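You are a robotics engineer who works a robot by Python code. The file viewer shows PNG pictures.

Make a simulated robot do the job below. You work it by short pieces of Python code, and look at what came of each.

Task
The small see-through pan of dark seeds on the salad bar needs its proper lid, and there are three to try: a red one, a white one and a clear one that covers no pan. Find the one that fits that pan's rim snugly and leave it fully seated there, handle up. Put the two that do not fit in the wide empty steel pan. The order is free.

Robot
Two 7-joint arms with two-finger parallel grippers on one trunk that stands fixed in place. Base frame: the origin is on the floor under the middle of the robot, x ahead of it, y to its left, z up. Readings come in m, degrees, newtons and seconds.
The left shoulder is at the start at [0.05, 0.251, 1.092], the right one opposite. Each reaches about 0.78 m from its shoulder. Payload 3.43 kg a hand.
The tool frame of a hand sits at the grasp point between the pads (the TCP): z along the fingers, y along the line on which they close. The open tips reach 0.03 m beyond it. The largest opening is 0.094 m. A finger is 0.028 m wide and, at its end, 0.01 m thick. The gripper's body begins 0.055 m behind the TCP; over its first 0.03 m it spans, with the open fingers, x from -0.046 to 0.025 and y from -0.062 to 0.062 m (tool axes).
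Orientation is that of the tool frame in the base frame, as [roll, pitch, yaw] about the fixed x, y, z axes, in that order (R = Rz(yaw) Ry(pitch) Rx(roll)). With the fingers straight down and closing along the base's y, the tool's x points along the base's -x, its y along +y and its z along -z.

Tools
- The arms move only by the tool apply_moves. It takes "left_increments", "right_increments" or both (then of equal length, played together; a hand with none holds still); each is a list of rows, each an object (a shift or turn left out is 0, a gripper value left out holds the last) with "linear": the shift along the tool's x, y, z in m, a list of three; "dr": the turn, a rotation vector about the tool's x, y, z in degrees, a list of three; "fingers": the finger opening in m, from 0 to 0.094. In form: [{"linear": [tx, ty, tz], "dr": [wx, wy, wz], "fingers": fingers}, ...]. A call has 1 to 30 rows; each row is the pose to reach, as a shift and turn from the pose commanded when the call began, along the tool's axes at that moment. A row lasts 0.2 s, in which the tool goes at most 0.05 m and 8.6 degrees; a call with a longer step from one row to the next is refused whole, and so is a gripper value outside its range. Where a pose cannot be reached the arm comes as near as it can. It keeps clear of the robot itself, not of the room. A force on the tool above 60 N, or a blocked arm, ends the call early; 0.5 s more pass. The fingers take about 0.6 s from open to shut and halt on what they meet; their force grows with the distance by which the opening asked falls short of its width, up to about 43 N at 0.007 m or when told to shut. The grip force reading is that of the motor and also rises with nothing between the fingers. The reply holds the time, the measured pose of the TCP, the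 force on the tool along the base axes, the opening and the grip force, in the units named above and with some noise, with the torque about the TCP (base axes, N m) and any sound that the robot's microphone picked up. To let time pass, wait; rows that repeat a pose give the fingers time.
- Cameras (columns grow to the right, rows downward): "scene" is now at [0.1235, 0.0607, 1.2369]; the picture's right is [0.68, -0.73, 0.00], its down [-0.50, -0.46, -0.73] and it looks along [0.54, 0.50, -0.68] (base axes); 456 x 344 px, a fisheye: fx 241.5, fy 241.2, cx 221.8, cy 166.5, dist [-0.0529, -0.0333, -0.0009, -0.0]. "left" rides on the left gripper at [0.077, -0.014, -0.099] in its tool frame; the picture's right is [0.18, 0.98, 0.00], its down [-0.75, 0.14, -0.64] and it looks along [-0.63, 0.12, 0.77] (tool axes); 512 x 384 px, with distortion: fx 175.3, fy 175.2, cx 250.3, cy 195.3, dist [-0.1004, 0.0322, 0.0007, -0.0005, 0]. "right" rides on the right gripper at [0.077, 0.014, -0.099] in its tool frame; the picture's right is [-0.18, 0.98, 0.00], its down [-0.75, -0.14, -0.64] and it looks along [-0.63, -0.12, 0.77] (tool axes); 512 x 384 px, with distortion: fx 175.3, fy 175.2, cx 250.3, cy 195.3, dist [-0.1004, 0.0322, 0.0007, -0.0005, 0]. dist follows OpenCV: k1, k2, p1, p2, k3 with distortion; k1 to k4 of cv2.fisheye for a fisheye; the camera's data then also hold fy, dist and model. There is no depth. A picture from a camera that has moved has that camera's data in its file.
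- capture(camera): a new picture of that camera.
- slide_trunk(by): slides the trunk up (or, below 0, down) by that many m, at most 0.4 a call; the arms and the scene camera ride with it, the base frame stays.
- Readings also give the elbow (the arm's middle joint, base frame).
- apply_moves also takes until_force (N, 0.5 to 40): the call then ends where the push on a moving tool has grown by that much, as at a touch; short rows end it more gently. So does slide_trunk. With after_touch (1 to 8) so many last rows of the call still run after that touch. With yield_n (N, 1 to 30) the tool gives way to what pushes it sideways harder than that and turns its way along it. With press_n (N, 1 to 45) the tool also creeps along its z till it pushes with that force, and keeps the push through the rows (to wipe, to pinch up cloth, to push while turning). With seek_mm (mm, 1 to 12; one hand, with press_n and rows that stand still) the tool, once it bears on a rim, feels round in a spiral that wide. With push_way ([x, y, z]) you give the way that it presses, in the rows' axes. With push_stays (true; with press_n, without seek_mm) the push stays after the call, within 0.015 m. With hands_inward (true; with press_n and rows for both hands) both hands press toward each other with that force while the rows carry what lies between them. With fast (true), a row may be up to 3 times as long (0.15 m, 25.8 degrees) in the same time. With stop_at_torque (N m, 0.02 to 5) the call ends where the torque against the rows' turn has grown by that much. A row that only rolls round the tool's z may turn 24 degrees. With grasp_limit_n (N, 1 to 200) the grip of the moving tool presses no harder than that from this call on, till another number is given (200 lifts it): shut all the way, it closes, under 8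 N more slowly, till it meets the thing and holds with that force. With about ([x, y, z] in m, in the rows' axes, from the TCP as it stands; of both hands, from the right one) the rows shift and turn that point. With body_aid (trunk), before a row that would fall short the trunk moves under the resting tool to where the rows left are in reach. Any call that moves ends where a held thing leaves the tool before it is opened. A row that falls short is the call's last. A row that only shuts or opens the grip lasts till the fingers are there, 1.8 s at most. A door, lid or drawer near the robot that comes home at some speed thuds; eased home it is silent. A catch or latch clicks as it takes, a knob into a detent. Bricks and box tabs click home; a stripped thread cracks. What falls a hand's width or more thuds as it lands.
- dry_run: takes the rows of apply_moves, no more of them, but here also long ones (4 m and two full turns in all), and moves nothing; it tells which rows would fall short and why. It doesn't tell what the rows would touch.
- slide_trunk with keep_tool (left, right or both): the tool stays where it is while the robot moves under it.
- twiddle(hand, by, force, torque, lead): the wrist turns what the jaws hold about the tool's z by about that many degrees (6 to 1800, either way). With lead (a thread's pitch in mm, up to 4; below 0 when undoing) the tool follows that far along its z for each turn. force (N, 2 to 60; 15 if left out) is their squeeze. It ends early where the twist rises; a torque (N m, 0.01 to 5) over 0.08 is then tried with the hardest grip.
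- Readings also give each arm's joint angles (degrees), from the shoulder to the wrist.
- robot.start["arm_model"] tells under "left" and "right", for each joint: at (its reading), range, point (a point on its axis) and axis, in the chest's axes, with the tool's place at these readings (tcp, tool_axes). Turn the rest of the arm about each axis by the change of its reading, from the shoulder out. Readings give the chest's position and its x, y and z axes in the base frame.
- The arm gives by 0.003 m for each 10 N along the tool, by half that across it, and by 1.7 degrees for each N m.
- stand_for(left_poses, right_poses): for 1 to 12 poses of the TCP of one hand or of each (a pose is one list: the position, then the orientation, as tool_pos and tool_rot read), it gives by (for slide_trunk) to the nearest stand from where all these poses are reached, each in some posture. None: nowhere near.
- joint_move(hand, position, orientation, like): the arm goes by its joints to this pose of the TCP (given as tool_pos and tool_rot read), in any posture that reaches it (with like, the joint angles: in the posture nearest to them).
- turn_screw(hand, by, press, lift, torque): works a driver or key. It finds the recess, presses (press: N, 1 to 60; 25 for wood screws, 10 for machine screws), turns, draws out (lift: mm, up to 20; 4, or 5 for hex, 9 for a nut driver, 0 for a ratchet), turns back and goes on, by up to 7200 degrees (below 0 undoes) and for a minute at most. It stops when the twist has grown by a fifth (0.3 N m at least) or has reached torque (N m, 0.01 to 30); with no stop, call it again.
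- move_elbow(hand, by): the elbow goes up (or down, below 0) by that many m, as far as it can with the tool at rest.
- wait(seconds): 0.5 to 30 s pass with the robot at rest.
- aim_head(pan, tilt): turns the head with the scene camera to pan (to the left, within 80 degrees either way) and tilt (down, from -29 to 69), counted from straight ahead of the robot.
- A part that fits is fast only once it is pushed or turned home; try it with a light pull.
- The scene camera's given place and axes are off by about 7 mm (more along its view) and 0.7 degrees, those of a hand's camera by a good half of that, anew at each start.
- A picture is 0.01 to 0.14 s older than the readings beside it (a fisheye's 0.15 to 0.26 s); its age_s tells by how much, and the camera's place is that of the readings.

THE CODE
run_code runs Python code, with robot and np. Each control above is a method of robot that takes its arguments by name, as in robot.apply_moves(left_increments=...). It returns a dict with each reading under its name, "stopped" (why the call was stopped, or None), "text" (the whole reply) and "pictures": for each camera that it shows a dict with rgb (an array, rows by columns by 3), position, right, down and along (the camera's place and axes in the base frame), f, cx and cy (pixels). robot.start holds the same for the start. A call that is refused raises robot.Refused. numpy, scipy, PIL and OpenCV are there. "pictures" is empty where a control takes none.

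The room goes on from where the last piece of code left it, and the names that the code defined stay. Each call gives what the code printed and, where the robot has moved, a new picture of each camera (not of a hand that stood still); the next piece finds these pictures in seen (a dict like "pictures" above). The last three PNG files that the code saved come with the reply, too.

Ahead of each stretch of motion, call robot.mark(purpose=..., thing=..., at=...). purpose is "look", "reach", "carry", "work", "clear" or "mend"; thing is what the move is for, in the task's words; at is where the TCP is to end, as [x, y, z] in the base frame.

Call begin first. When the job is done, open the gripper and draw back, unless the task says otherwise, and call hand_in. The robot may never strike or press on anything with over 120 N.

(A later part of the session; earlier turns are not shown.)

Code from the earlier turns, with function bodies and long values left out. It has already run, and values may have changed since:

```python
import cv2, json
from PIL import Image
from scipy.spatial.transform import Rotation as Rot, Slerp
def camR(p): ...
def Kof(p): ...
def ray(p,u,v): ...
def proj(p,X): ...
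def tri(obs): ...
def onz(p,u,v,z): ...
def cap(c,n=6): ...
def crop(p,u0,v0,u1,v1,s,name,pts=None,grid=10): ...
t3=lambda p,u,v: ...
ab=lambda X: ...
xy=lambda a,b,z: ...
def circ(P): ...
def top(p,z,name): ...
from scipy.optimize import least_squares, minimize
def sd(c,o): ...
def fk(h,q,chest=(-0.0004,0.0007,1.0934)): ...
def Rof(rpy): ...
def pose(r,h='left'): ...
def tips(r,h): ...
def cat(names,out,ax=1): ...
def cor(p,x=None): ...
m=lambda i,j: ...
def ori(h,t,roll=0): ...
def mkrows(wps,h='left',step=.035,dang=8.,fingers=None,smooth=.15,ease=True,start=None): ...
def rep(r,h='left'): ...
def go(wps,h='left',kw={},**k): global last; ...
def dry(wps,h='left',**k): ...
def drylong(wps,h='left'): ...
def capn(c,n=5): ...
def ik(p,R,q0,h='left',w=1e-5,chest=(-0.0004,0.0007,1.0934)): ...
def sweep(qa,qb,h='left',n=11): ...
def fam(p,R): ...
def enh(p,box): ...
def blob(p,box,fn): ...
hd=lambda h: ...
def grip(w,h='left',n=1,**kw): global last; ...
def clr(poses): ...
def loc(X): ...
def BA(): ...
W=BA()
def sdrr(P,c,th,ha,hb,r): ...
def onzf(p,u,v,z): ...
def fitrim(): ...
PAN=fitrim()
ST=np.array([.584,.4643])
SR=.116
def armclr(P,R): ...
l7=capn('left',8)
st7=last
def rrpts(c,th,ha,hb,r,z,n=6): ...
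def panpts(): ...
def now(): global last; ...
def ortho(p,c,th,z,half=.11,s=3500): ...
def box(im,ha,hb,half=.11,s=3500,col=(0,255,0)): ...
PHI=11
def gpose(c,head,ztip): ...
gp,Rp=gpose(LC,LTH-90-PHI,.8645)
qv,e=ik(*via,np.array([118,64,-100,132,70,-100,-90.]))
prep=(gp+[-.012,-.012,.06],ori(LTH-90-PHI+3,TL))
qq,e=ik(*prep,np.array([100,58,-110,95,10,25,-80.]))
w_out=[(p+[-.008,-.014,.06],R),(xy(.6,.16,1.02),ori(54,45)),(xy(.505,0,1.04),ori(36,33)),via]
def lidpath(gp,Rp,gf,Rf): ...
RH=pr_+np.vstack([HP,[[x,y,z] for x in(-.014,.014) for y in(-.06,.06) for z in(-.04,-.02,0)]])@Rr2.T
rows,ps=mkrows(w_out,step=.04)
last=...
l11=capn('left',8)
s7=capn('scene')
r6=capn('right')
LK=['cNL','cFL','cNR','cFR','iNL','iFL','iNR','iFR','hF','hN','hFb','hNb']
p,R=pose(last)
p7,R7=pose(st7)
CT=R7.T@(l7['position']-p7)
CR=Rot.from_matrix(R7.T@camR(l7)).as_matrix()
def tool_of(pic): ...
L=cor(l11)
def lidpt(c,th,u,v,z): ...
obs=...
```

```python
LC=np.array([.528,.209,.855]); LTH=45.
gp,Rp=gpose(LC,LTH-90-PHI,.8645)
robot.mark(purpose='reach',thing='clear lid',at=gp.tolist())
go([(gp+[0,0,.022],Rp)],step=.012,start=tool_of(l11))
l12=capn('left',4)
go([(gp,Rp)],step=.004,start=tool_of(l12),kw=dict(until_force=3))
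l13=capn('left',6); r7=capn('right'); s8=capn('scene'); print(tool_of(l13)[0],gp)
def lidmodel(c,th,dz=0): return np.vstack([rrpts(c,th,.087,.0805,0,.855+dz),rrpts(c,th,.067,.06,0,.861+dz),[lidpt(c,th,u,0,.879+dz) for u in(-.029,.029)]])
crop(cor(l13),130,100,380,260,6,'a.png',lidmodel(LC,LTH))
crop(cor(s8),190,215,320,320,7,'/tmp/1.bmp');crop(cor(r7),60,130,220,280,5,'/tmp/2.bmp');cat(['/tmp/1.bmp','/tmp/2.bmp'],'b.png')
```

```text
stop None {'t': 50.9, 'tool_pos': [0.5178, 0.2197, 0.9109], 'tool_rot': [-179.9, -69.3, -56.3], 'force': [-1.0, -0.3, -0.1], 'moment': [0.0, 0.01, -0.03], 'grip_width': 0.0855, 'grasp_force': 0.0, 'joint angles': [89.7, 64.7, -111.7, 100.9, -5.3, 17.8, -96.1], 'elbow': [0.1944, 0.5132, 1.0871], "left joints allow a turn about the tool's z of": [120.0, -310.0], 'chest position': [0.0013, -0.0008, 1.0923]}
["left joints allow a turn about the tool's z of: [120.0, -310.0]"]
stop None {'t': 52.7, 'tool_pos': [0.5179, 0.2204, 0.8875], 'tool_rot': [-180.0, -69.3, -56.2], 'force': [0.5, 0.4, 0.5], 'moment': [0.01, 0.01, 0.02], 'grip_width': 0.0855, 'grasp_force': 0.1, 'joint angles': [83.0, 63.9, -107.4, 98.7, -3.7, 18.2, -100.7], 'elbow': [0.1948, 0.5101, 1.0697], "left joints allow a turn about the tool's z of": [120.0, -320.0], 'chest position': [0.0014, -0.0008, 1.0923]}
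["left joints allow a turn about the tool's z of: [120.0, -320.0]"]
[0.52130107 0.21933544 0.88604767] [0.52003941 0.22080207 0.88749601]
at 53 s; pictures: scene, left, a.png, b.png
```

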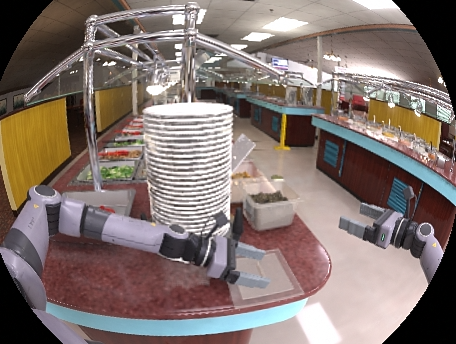

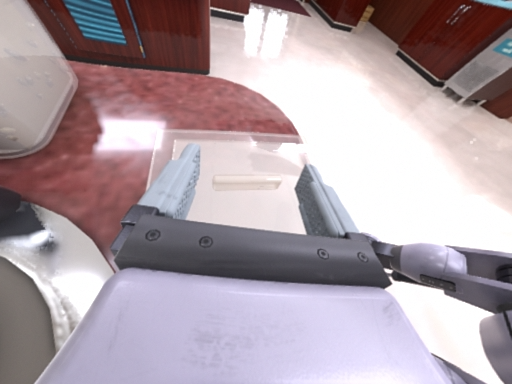

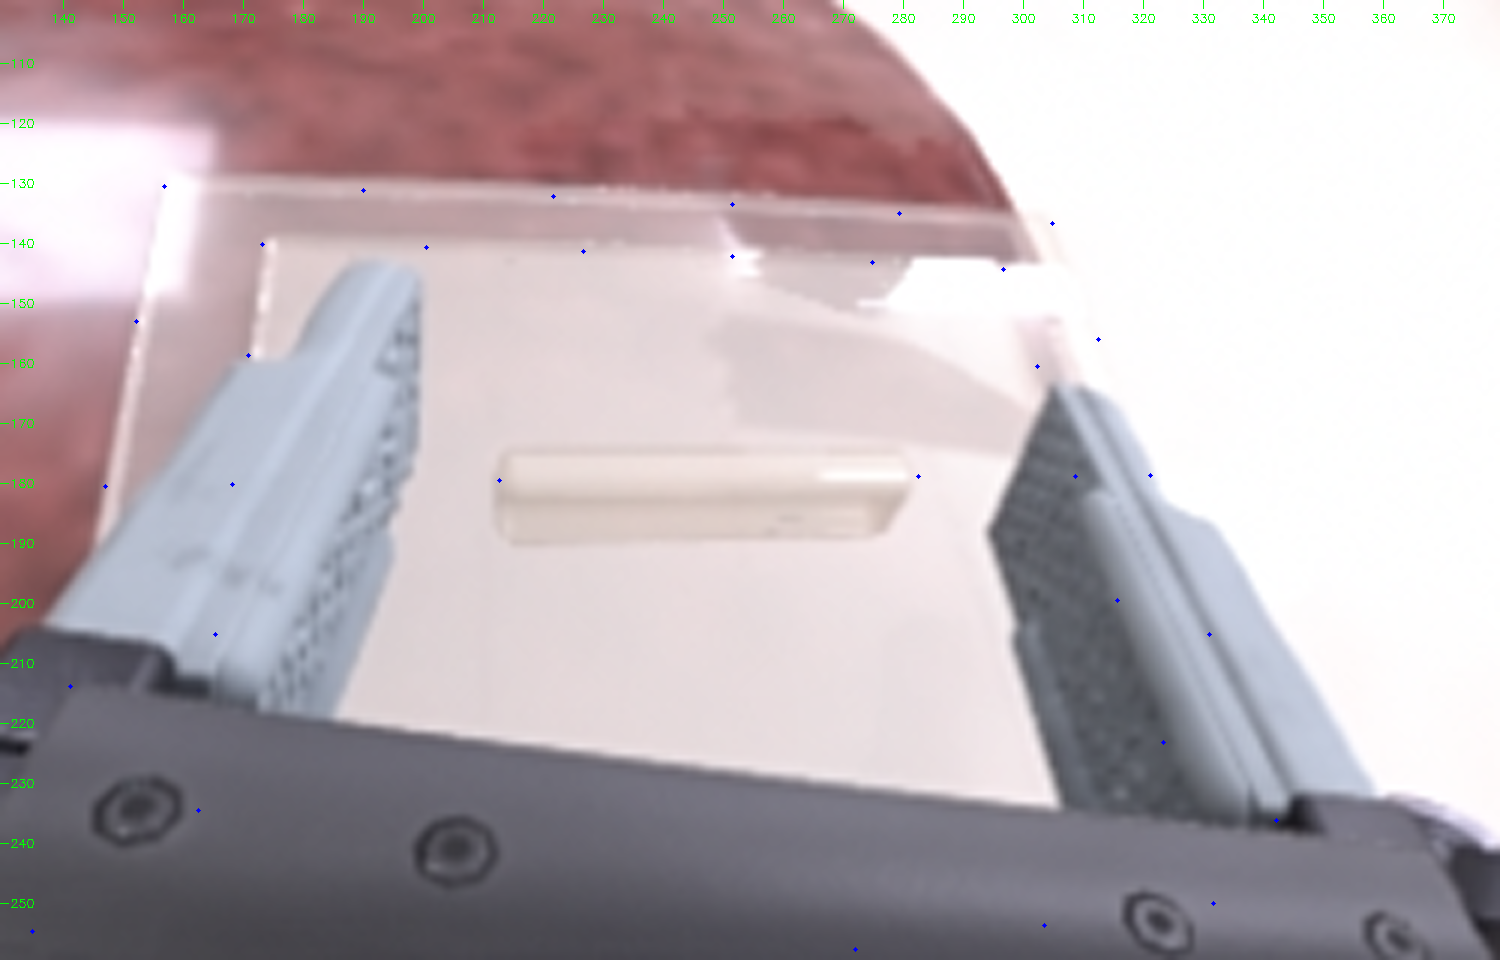

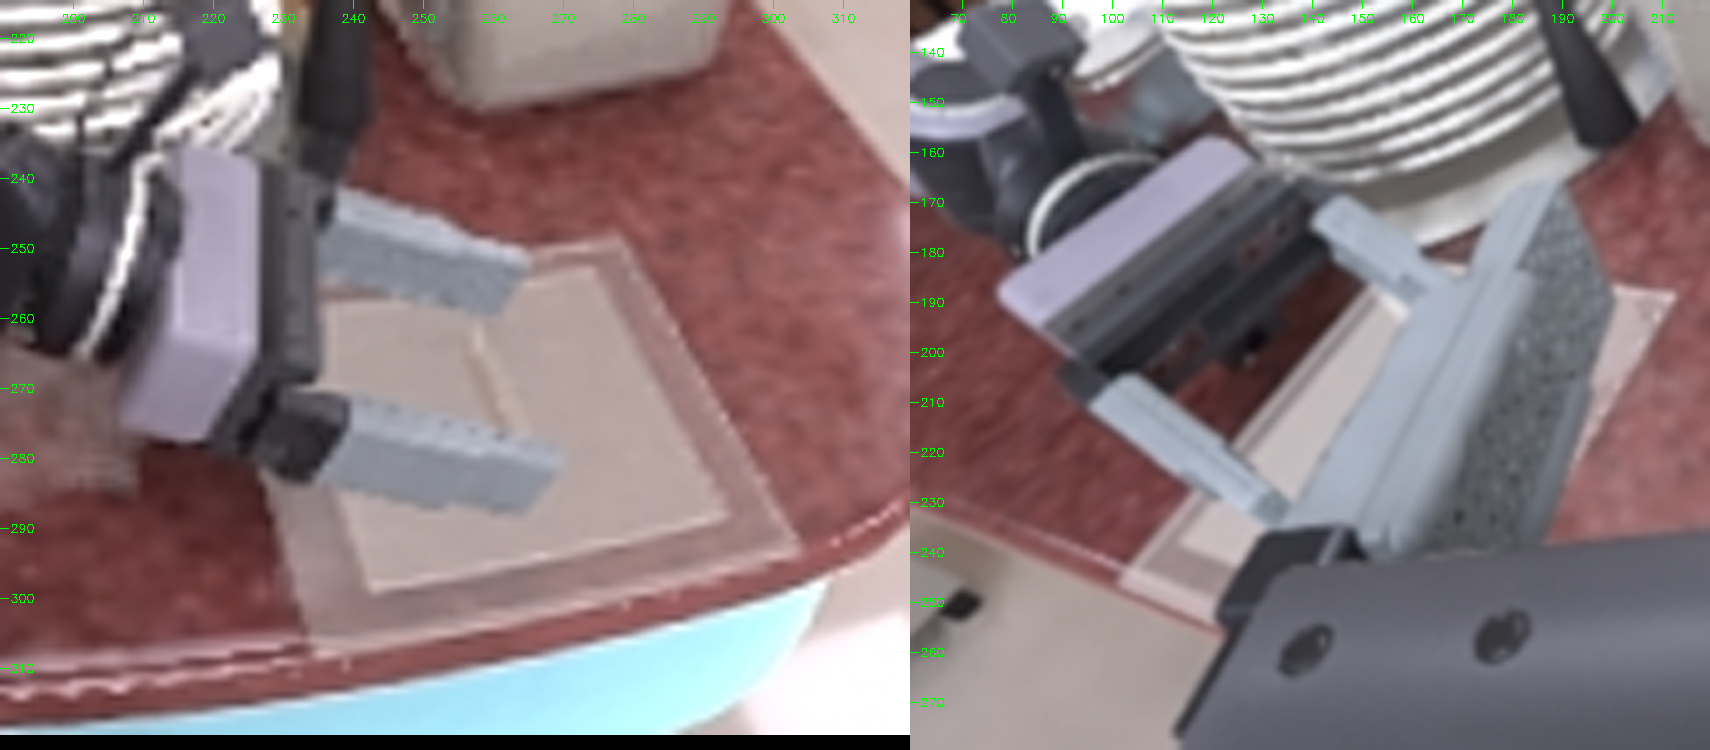

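```python
tp,tR=tool_of(l13); L=cor(l13)
for q,z in (((212,179),.878),((281.5,178.5),.878),((213,187),.863),((277.5,186),.863)):
    print((tR.T@(onzf(L,*q,z)-tp)).round(4))
# pad corners in tool frame
for q,y in (((294.3,188),.0428),((305,163.7),.0428),((199.5,145),-.0428),((199,173),-.0428)):
    o,d=ray(L,*q); o=tR.T@(o-tp); d=tR.T@d; print('pad',(o+d*(.028-o[2])/d[2]).round(4))
```

```text
[-0.0047 -0.029   0.0101]
[-0.0009  0.028   0.0206]
[-0.0181 -0.0287  0.0171]
[-0.0143  0.0292  0.0277]
pad [-0.0138  0.0458  0.028 ]
pad [0.013  0.0461 0.028 ]
pad [ 0.0137 -0.043   0.028 ]
pad [-0.0132 -0.0432  0.028 ]
at 53 s; pictures: none, as the robot has not moved
```

```python
grip(0.0,grasp_limit_n=22)
l14=capn('left',6); gpk=tool_of(l14); stp=last
crop(cor(l14),130,100,380,260,6,'a.png',lidmodel(LC,LTH))
gf,Rf=gpose(PAN,PAN[3]-PHI,.9645)
p,R=pose(last)
w_c=[(p+[-.003,-.004,.04],R),gpose([.505,.185],-35,1.0),gpose([.545,.18],-5,1.075),gpose([.63,.19],20,1.085),gpose([.71,.225],34,1.06),(gf+[-.002,-.002,.025],Rf)]
LP=(rrpts(LC,LTH,.087,.08,0,.851,n=12)-gpk[0])@gpk[1]
rows,ps=mkrows(w_c,step=.025,dang=6)
for P,R in ps:
    L=P+LP@R.T; print(P.round(3),np.array(armclr(P,R)),'lid-stack %.3f lid-right %.3f z %.3f'%(np.linalg.norm(L[:,:2]-ST,axis=1).min()-SR,np.linalg.norm(L[:,None]-RH[None],axis=2).min(),L[:,2].min()))
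dry(w_c,step=.025,dang=6)
```

```text
stop None {'t': 54.5, 'tool_pos': [0.518, 0.2204, 0.8875], 'tool_rot': [-179.9, -69.3, -56.2], 'force': [-0.1, -0.3, 0.0], 'mean force': [0.19, 0.09, -0.12], 'moment': [0.01, 0.04, 0.0], 'grip_width': 0.0593, 'grasp_force': 20.6, 'joint angles': [83.0, 63.9, -107.5, 98.7, -3.8, 18.1, -100.6], 'elbow': [0.1948, 0.5101, 1.0697], "left joints allow a turn about the tool's z of": [120.0, -320.0], 'chest position': [0.0013, -0.0008, 1.0923]}
["left joints allow a turn about the tool's z of: [120.0, -320.0]"]
[0.517 0.219 0.901] [0.405 0.032 0.037] lid-stack 0.032 lid-right 0.149 z 0.866
[0.515 0.216 0.924] [0.396 0.035 0.04 ] lid-stack 0.035 lid-right 0.132 z 0.888
[0.511 0.212 0.947] [0.373 0.054 0.053] lid-stack 0.044 lid-right 0.115 z 0.912
[0.505 0.206 0.97 ] [0.349 0.077 0.065] lid-stack 0.056 lid-right 0.101 z 0.934
[0.5   0.2   0.993] [0.326 0.1   0.078] lid-stack 0.070 lid-right 0.090 z 0.957
[0.496 0.195 1.015] [0.308 0.121 0.091] lid-stack 0.080 lid-right 0.080 z 0.979
[0.499 0.192 1.033] [0.299 0.137 0.1  ] lid-stack 0.085 lid-right 0.068 z 0.997
[0.506 0.189 1.048] [0.297 0.147 0.104] lid-stack 0.085 lid-right 0.054 z 1.012
[0.513 0.187 1.062] [0.298 0.152 0.108] lid-stack 0.084 lid-right 0.045 z 1.027
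[0.52  0.185 1.077] [0.304 0.152 0.112] lid-stack 0.082 lid-right 0.042 z 1.041
[0.529 0.183 1.09 ] [0.313 0.149 0.114] lid-stack 0.077 lid-right 0.051 z 1.055
[0.543 0.182 1.098] [0.331 0.141 0.11 ] lid-stack 0.072 lid-right 0.061 z 1.063
[0.562 0.183 1.102] [0.354 0.132 0.107] lid-stack 0.066 lid-right 0.065 z 1.066
[0.582 0.184 1.104] [0.379 0.124 0.104] lid-stack 0.061 lid-right 0.065 z 1.068
[0.602 0.185 1.106] [0.407 0.118 0.102] lid-stack 0.058 lid-right 0.064 z 1.070
[0.623 0.188 1.105] [0.434 0.115 0.101] lid-stack 0.055 lid-right 0.061 z 1.069
[0.644 0.196 1.1  ] [0.459 0.112 0.097] lid-stack 0.053 lid-right 0.055 z 1.064
[0.666 0.204 1.093] [0.484 0.112 0.095] lid-stack 0.052 lid-right 0.063 z 1.057
[0.687 0.213 1.086] [0.509 0.113 0.095] lid-stack 0.053 lid-right 0.078 z 1.050
[0.704 0.226 1.075] [0.526 0.112 0.092] lid-stack 0.052 lid-right 0.094 z 1.039
[0.717 0.241 1.062] [0.536 0.107 0.086] lid-stack 0.050 lid-right 0.104 z 1.026
[0.729 0.256 1.048] [0.545 0.101 0.081] lid-stack 0.048 lid-right 0.119 z 1.012
[0.741 0.272 1.034] [0.556 0.096 0.073] lid-stack 0.046 lid-right 0.138 z 0.998
[0.753 0.286 1.021] [0.567 0.092 0.067] lid-stack 0.044 lid-right 0.156 z 0.985
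[0.76  0.295 1.012] [0.574 0.091 0.064] lid-stack 0.043 lid-right 0.168 z 0.977
25 every row is in reach
at 55 s; pictures: scene, left, a.png
```

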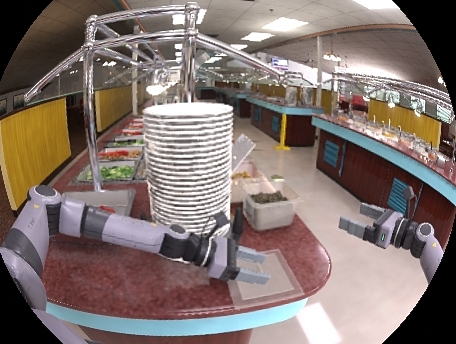

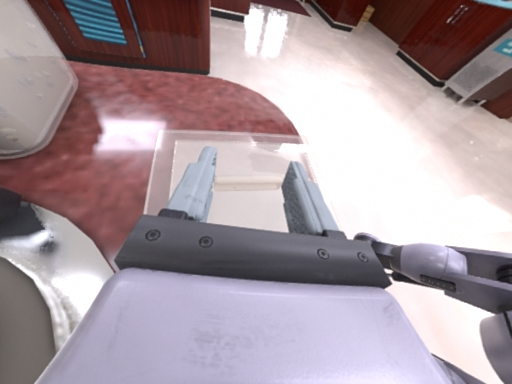

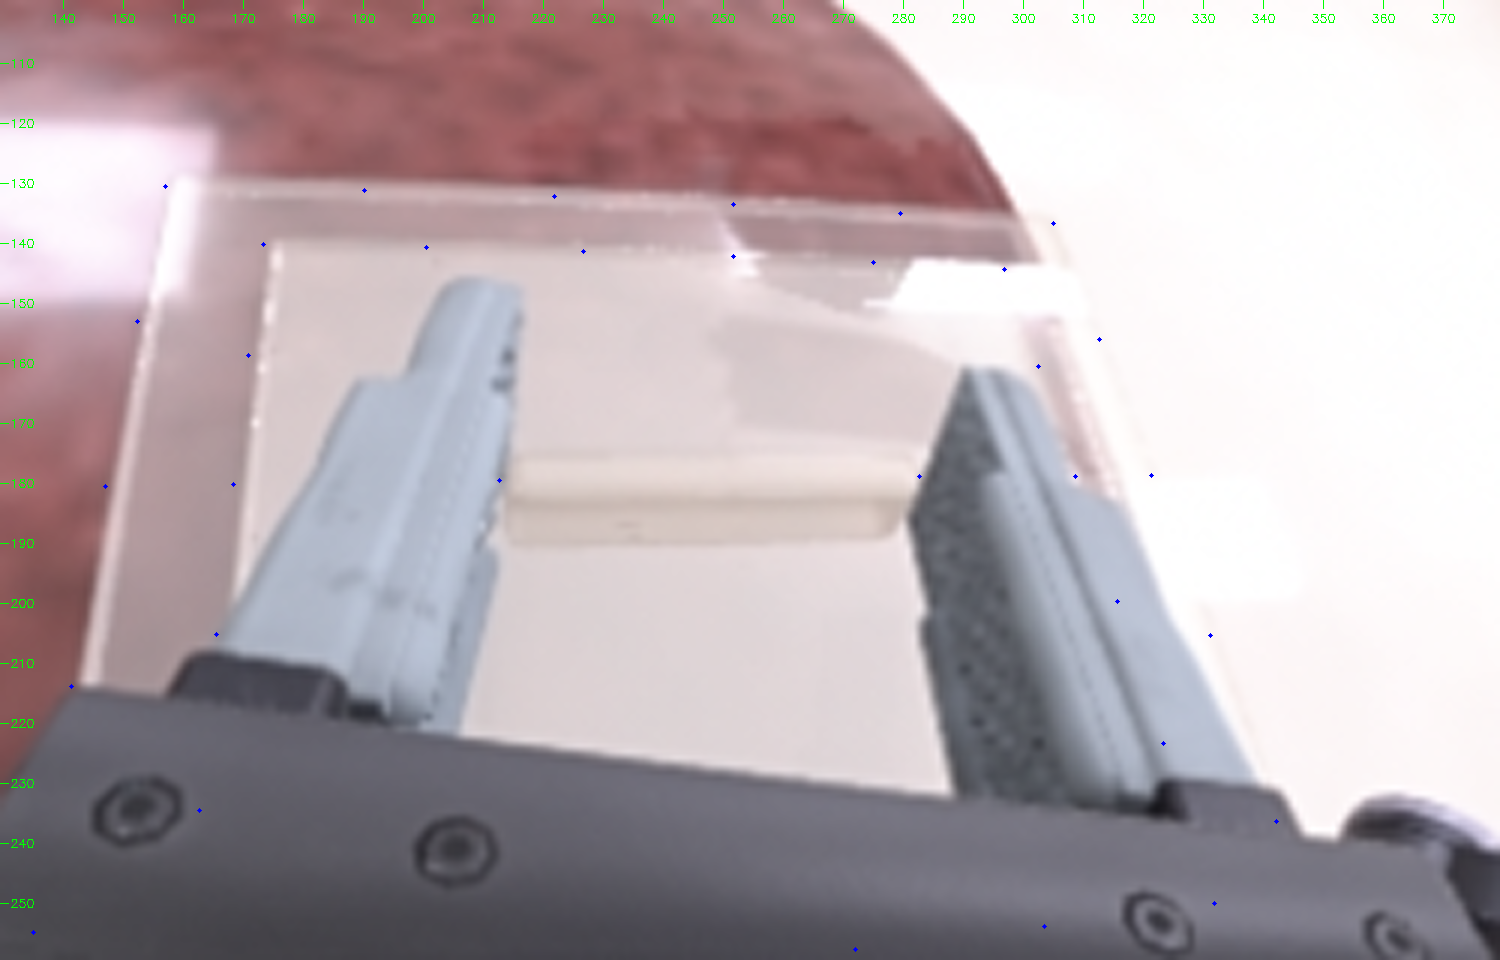

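```python
robot.mark(purpose='carry',thing='clear lid',at=gf.tolist())
go(w_c[:2],step=.02,dang=5)
l15=capn('left',6); r8=capn('right',8); s9=capn('scene',4)
LM=(lidmodel(LC,LTH)-gpk[0])@gpk[1]
def held(pic): p,R=tool_of(pic); return p+LM@R.T
print(tool_of(l15)[0])
crop(cor(l15),130,100,380,260,6,'a.png',held(l15))
crop(cor(r8),0,80,220,240,7,'b.png',held(l15)[:24:3])
```

```text
stop None {'t': 56.8, 'tool_pos': [0.4941, 0.1928, 1.0241], 'tool_rot': [-179.9, -68.9, -35.0], 'force': [-0.1, 0.6, -1.3], 'moment': [0.01, 0.0, -0.02], 'grip_width': 0.0593, 'grasp_force': 20.9, 'joint angles': [135.9, 58.4, -144.5, 125.9, 9.0, -17.9, -80.5], 'elbow': [0.1755, 0.499, 1.2011], "left joints allow a turn about the tool's z of": [90.0, -360.0], 'chest position': [0.0004, -0.0001, 1.0931]}
["left joints allow a turn about the tool's z of: [90.0, -360.0]"]
[0.49555915 0.19383522 1.02371178]
at 57 s; pictures: scene, left, a.png, b.png
```

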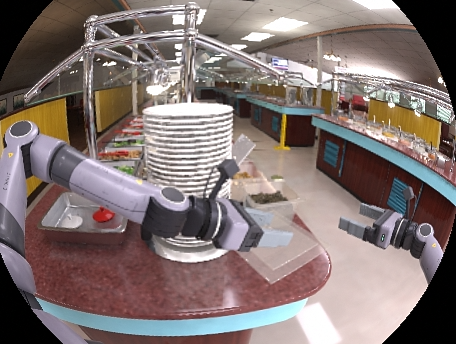

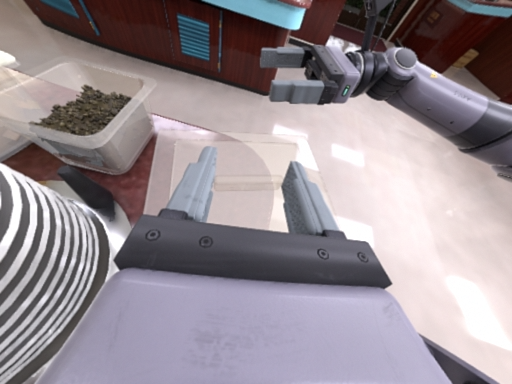

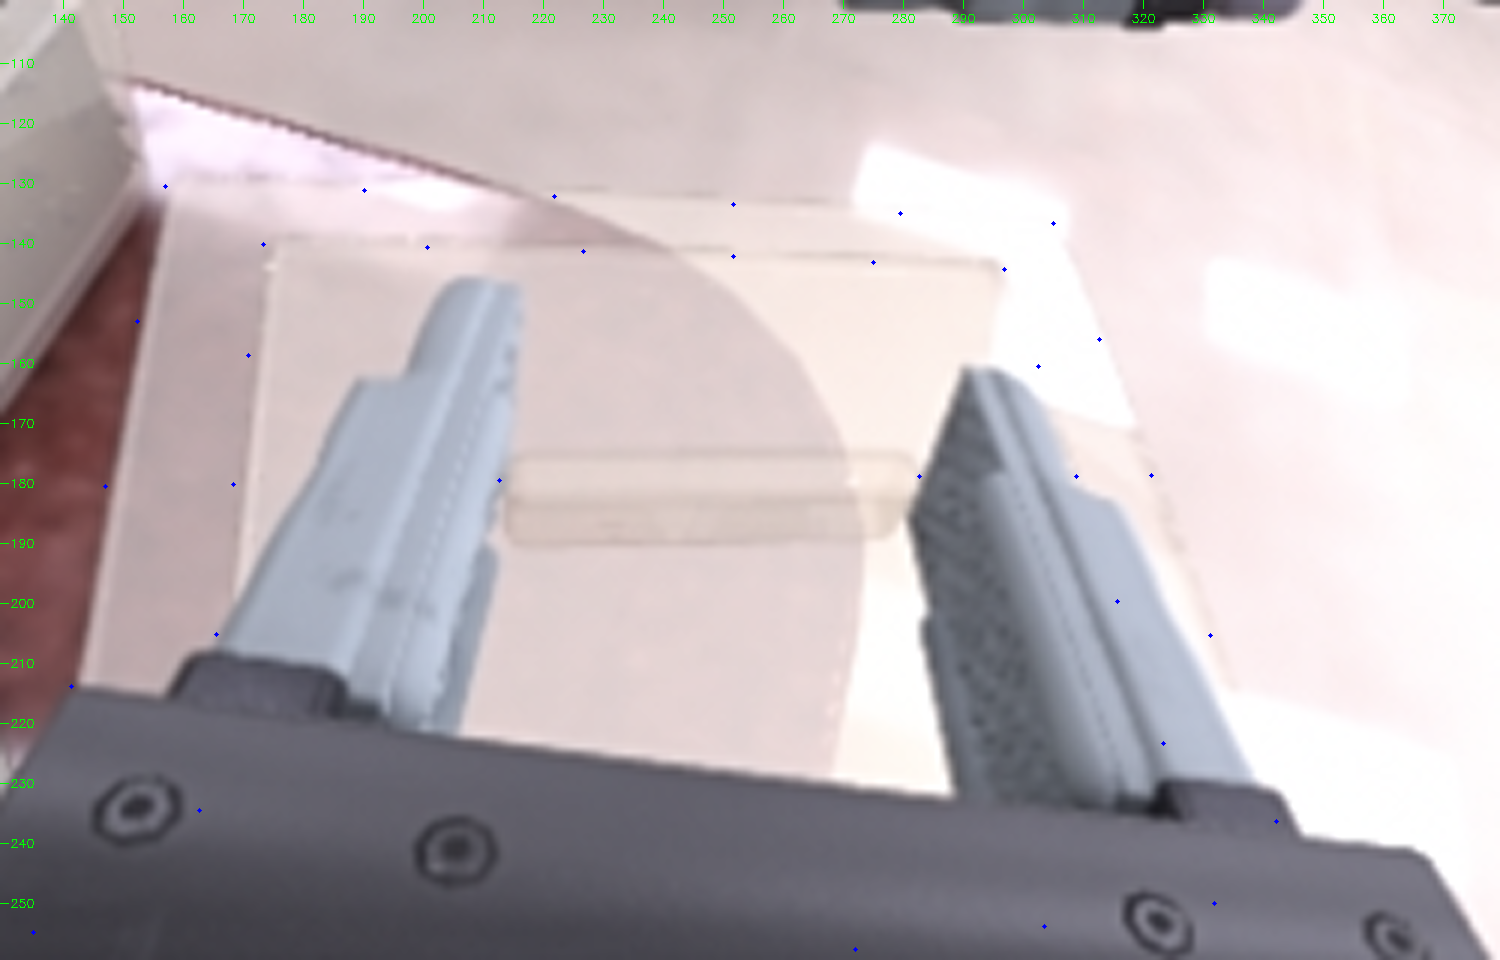

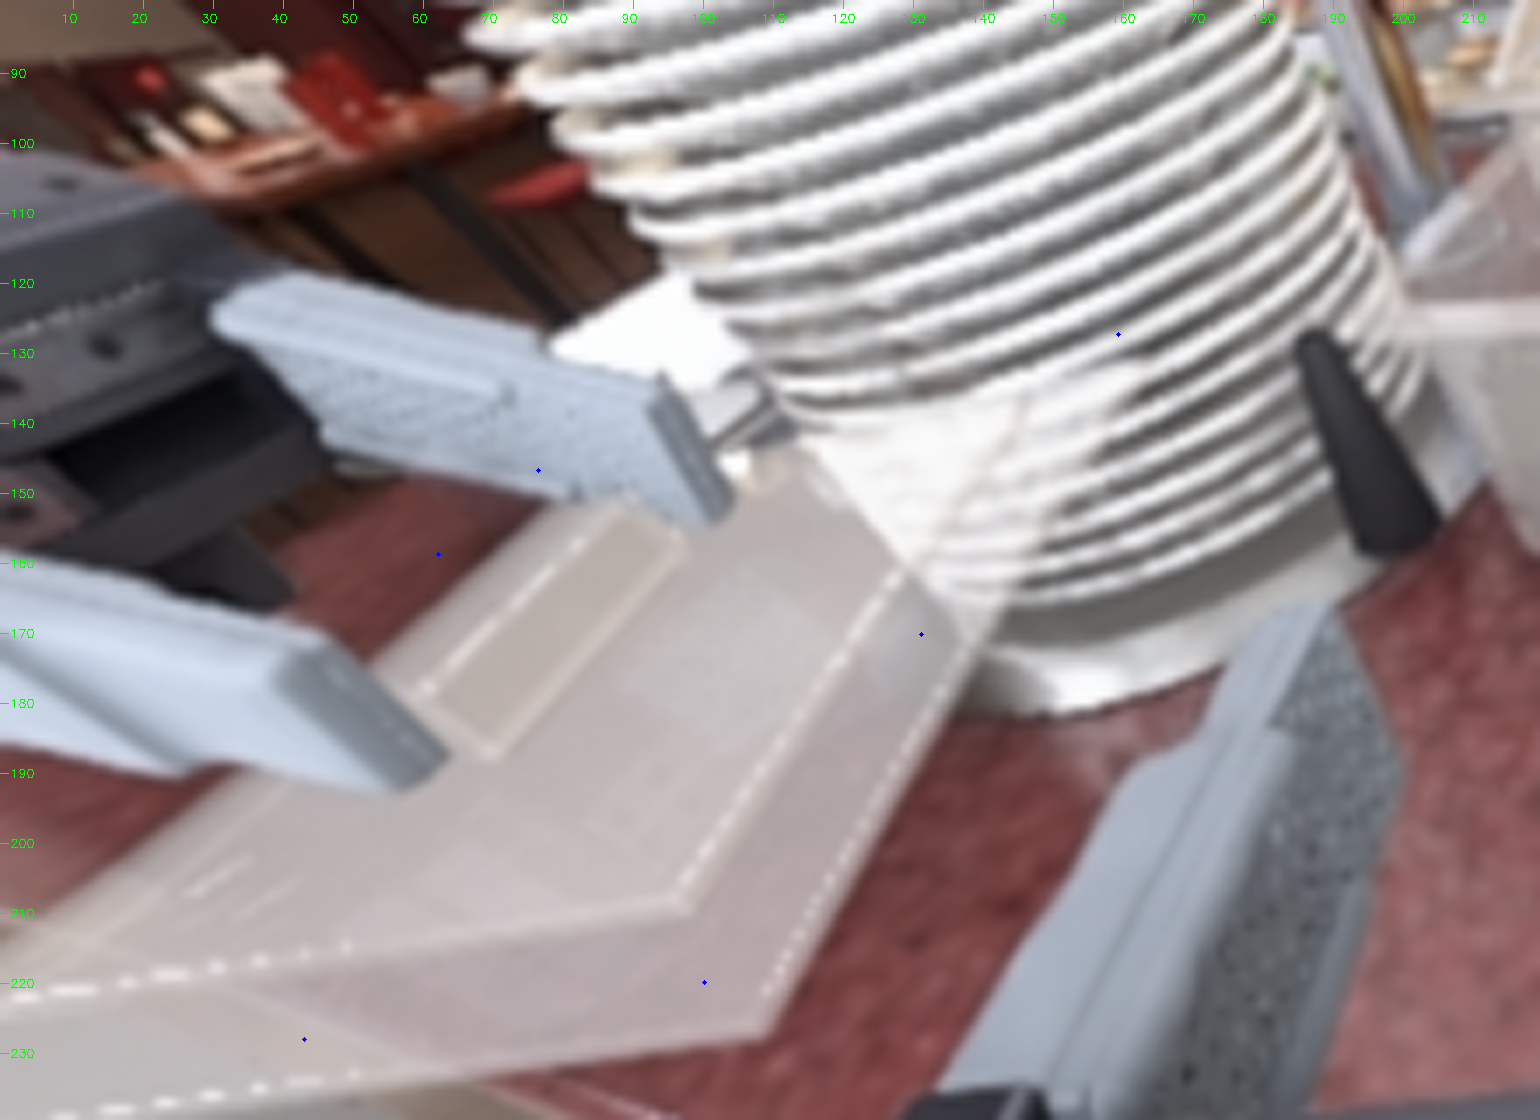

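```python
rows,ps=mkrows(w_c[2:],step=.025,dang=6)
d=robot.dry_run(left_increments=rows)['text']; print(d)
if d.startswith('every'):
    go(w_c[2:],step=.025,dang=6)
l16=capn('left',10); r9=capn('right',10); s10=capn('scene',8); print(tool_of(l16)[0])
crop(cor(l16),130,100,380,260,6,'a.png',held(l16)[:28])
crop(cor(l16),130,100,380,260,6,'b.png',panpts()[:28])
crop(cor(r9),170,60,300,165,7,'/tmp/1.bmp');crop(cor(s10),230,150,315,240,8,'/tmp/2.bmp');cat(['/tmp/1.bmp','/tmp/2.bmp'],'c.png')
```

```text
every row is in reach
stop None {'t': 61.0, 'tool_pos': [0.7592, 0.2957, 1.0118], 'tool_rot': [179.8, -68.9, 37.7], 'force': [-0.1, 0.1, -1.1], 'moment': [-0.01, 0.01, 0.0], 'grip_width': 0.0593, 'grasp_force': 20.7, 'joint angles': [97.0, 7.6, -121.3, 33.3, 48.1, -57.3, -91.3], 'elbow': [0.346, 0.2733, 1.1182], "left joints allow a turn about the tool's z of": [80.0, -280.0], 'chest position': [0.0003, -0.0002, 1.0936]}
["left joints allow a turn about the tool's z of: [80.0, -280.0]"]
[0.75895284 0.29464756 1.01054581]
at 61 s; pictures: scene, left, a.png, b.png, c.png
```

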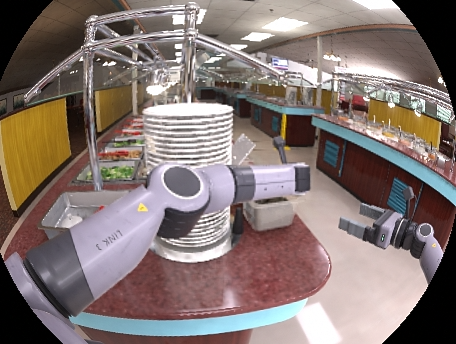

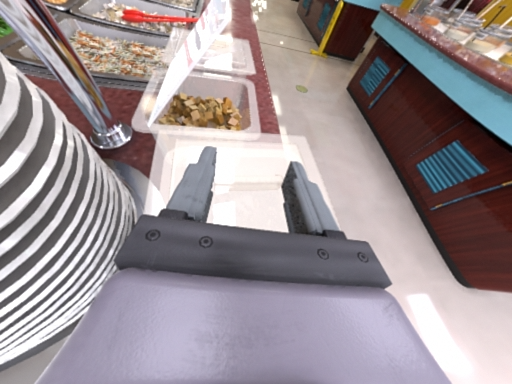

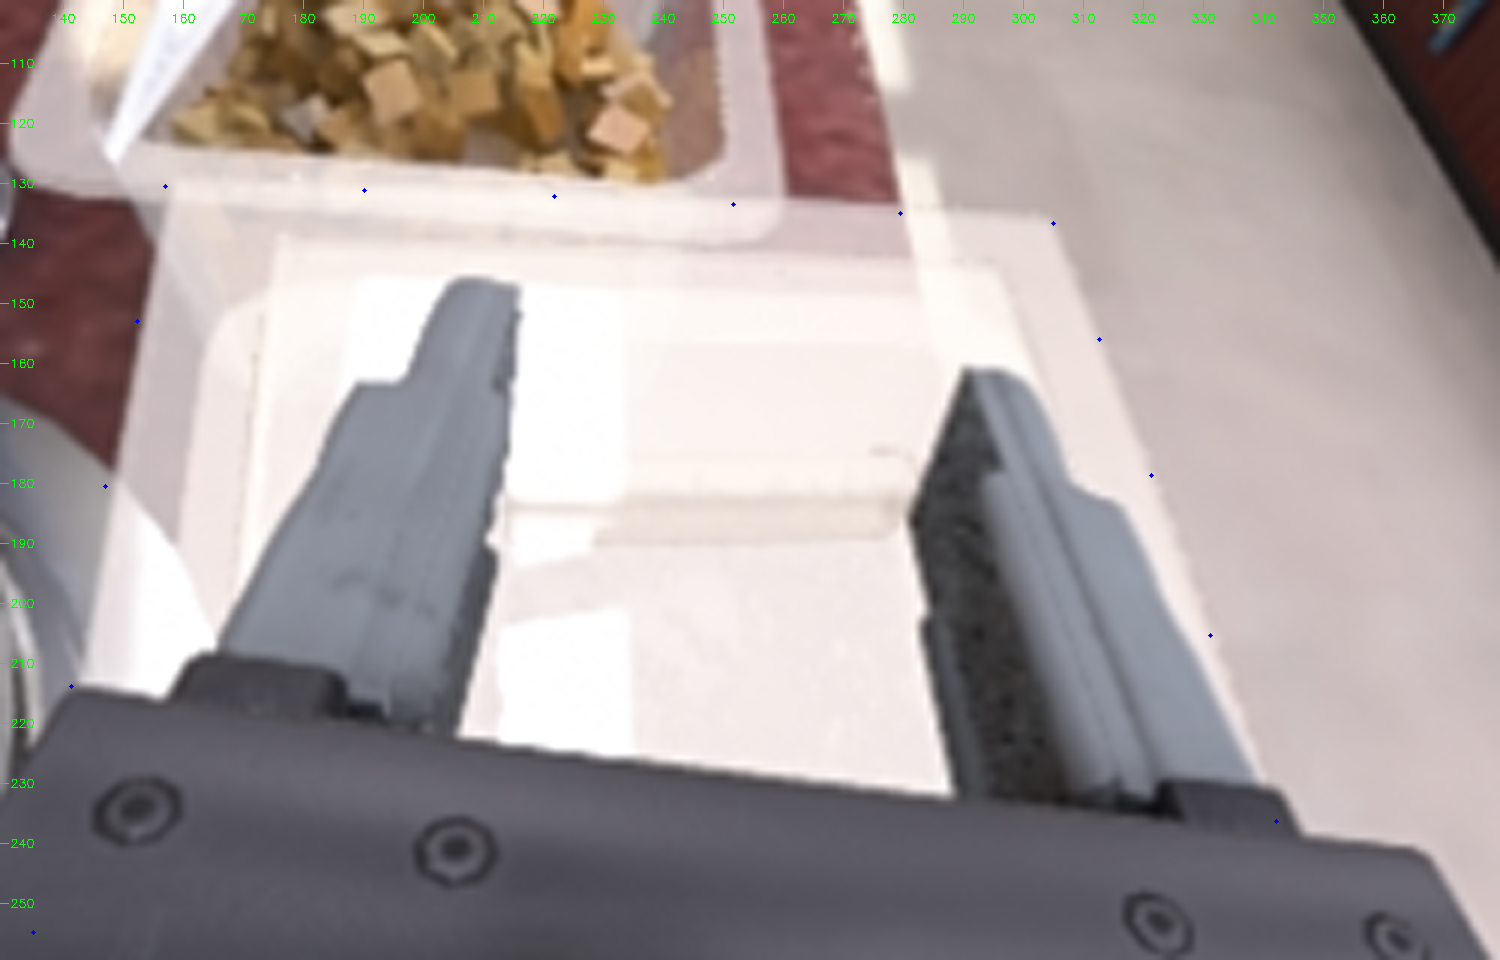

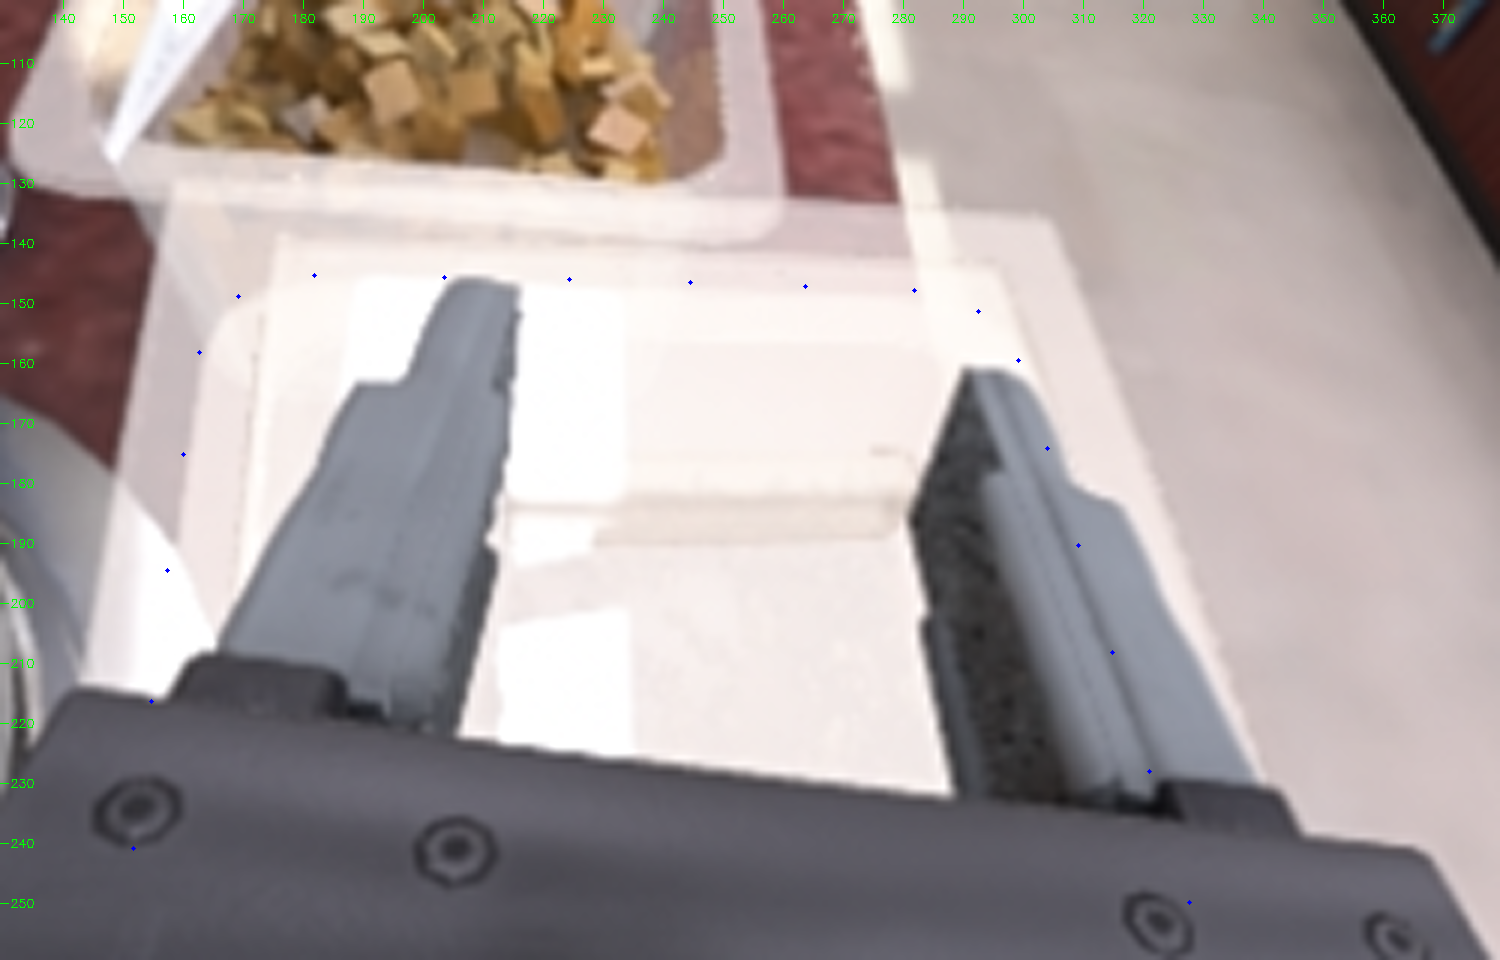

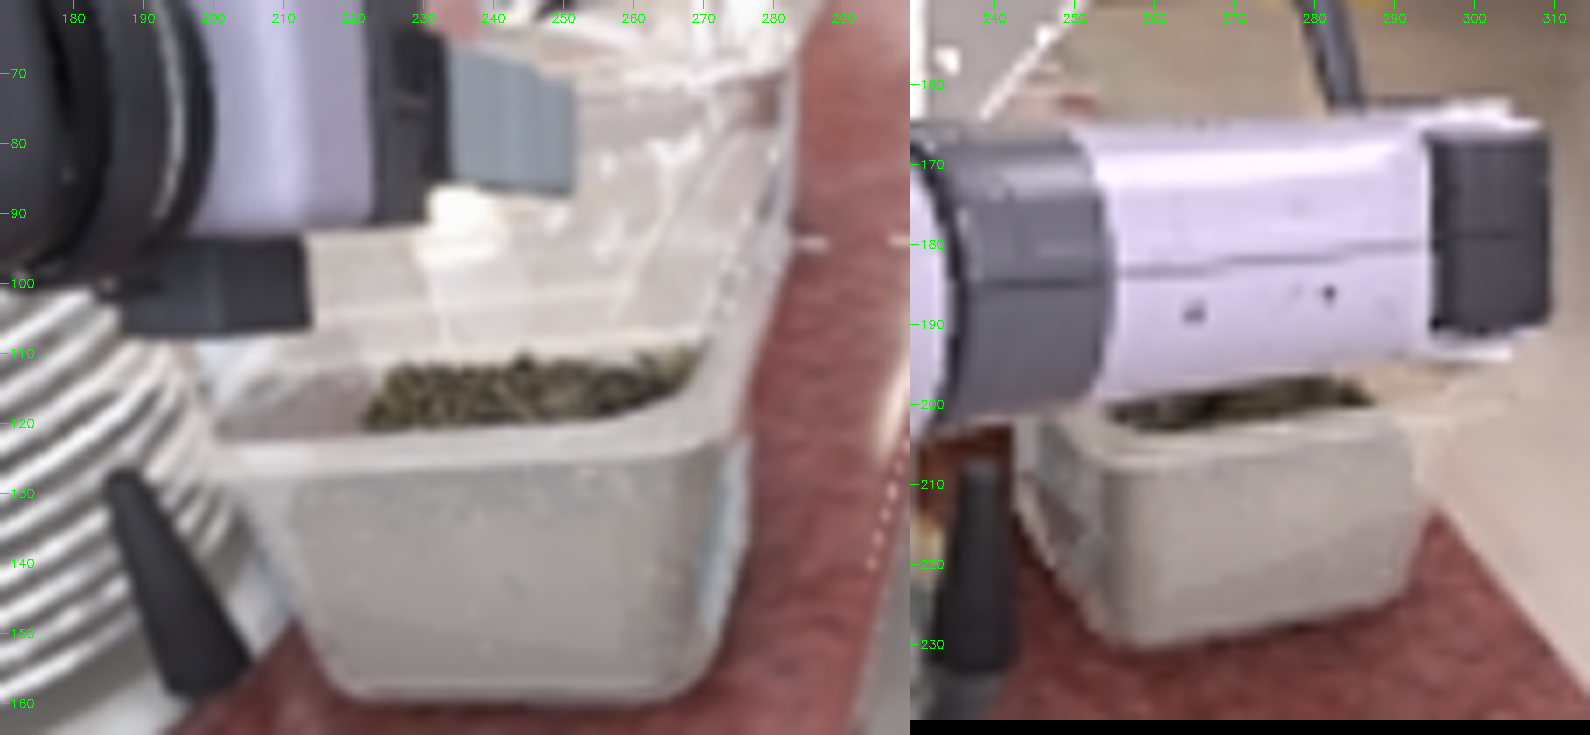

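```python
H=held(l16); print(H[:28].mean(0),H[[0,3,6,9]].round(4),PAN[:4])
zl=H[:28,2].mean()
def st(im,lo=170,hi=255): return np.clip((im.astype(float)-lo)/(hi-lo)*255,0,255).astype(np.uint8)
def ticks(im,ha,hb,half=.11,s=3500,col=(0,0,255)):
    for t in np.linspace(-1,1,9):
        for a,b in((ha,t*hb),(-ha,t*hb),(t*ha,hb),(t*ha,-hb)): cv2.circle(im,(int((half-b)*s),int((half-a)*s)),2,col,-1)
    return im
a=ticks(ticks(st(ortho(l16,PAN,PAN[3],.95),200),.081,.088),.0675,.0745); b=ticks(st(ortho(l16,PAN,PAN[3],zl)),.080,.087); c=ticks(st(ortho(l16,PAN,PAN[3],zl+.006),200),.06,.067); d=ticks(st(ortho(l16,PAN,PAN[3],zl+.024),200),.0035,.029)
Image.fromarray(np.vstack([np.hstack([a,b])[:600],np.hstack([c,d])[:600]])).save('a.png')
```

```text
[0.76870333 0.30179173 0.97943424] [[0.6502 0.2987 0.98  ]
 [0.781  0.1839 0.9797]
 [0.8872 0.3049 0.9788]
 [0.7565 0.4197 0.9791]] [ 0.77304829  0.30572126  0.95007038 48.77260577]
at 61 s; pictures: a.png
```

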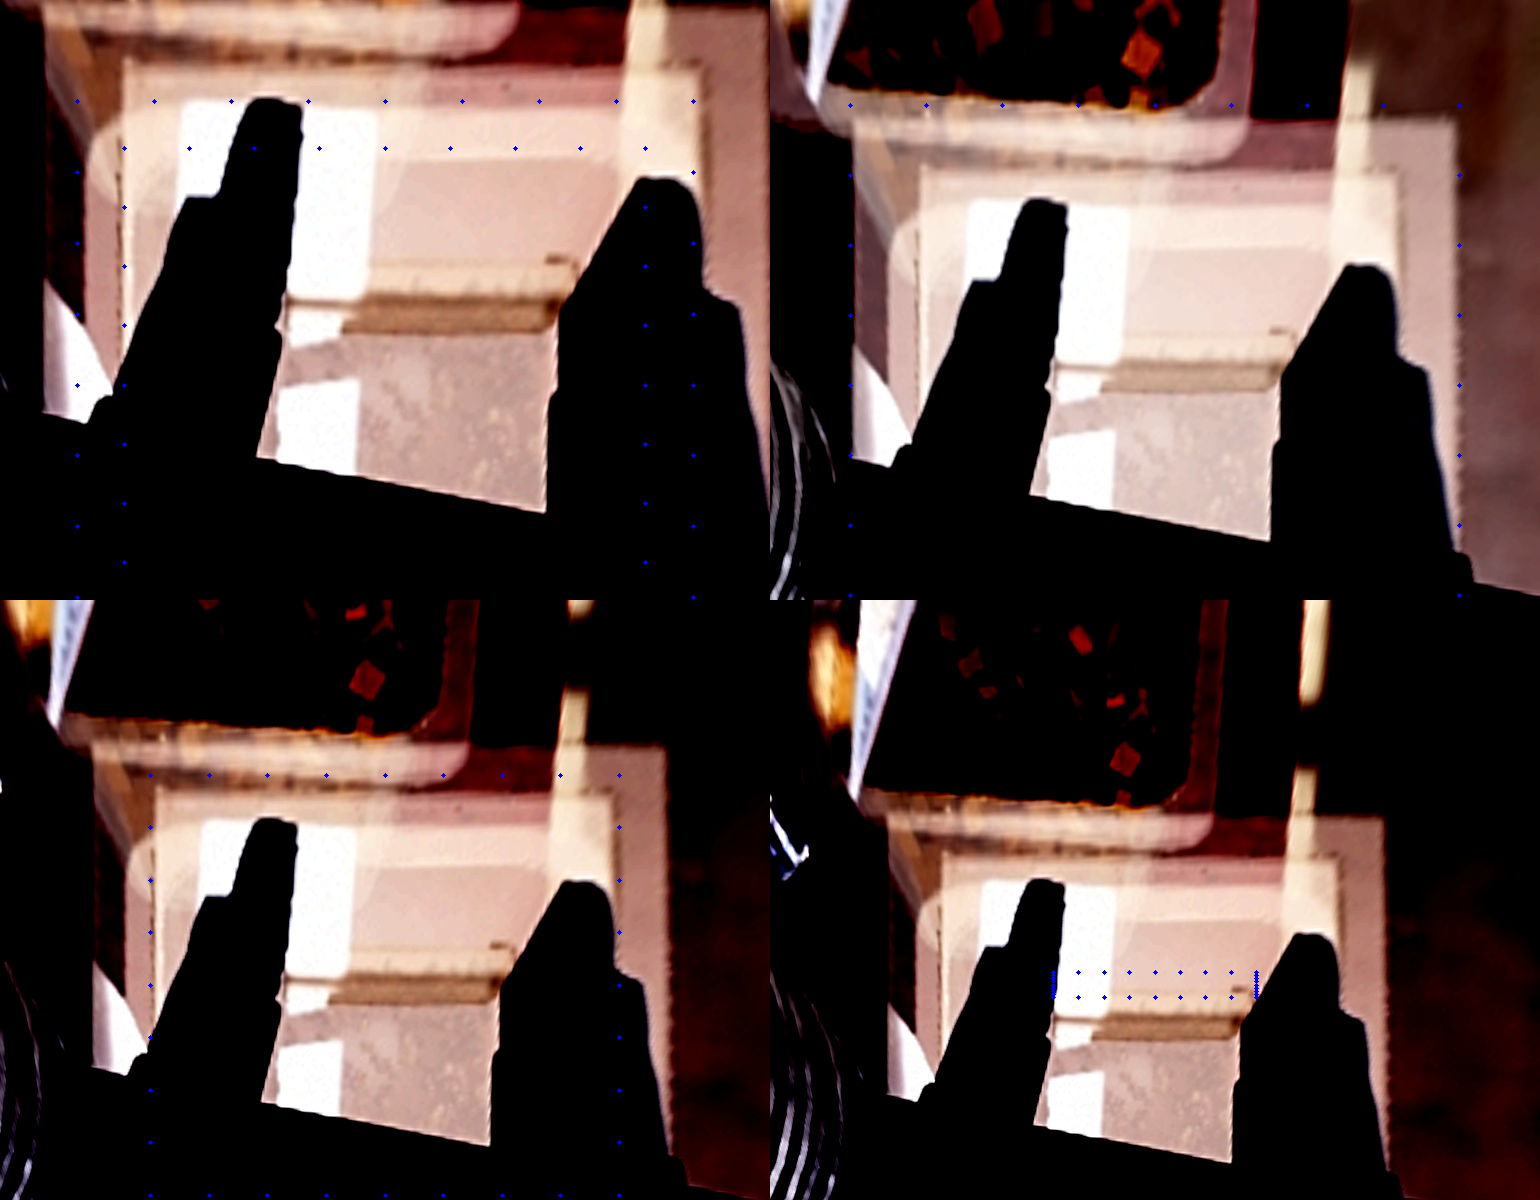

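```python
Ap,Bp=hd(PAN[3]),hd(PAN[3]+90)
LCt=LM[:28].mean(0)
def rel(da,db,dz,yaw=0,pitch=0):
    p,R=pose(last); c=p+R@LCt
    R2=Rot.from_rotvec(np.radians(yaw)*np.array([0,0,1])-np.radians(pitch)*Bp).as_matrix()@R
    return c+da*Ap+db*Bp+[0,0,dz]-R2@LCt,R2
go([rel(.0034,-.002,-.019,-.4,.3)],step=.005)
def look(n='a.png'):
    global lq,rq,sq
    lq=capn('left',10); rq=capn('right',10); sq=capn('scene',8); H=held(lq); zl=H[:28,2].mean(); print(tool_of(lq)[0],H[:28].mean(0),H[[0,3,6,9],2])
    a=ticks(st(ortho(lq,PAN,PAN[3],.95),120),.081,.088); b=ticks(st(ortho(lq,PAN,PAN[3],zl),180),.080,.087)
    Image.fromarray(np.hstack([a,b])[:600]).save(n)
    crop(cor(rq),170,70,300,165,8,'/tmp/1.bmp');crop(cor(sq),235,175,310,240,9,'/tmp/2.bmp');cat(['/tmp/1.bmp','/tmp/2.bmp'],'c.png')
look()
```

```text
stop None {'t': 62.5, 'tool_pos': [0.7639, 0.2974, 0.993], 'tool_rot': [179.8, -69.0, 37.7], 'force': [0.5, 0.0, -0.7], 'moment': [-0.04, -0.03, 0.03], 'grip_width': 0.0593, 'grasp_force': 20.6, 'joint angles': [93.8, 5.7, -121.0, 28.2, 47.5, -55.0, -91.6], 'elbow': [0.3453, 0.2664, 1.1052], "left joints allow a turn about the tool's z of": [80.0, -270.0], 'chest position': [0.0003, -0.0001, 1.0936]}
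["left joints allow a turn about the tool's z of: [80.0, -270.0]"]
[0.7645013  0.29650205 0.99268725] [0.77426651 0.30365709 0.9615828 ] [0.96211757 0.9618776  0.96104802 0.96128799]
at 62 s; pictures: scene, left, a.png, c.png
```

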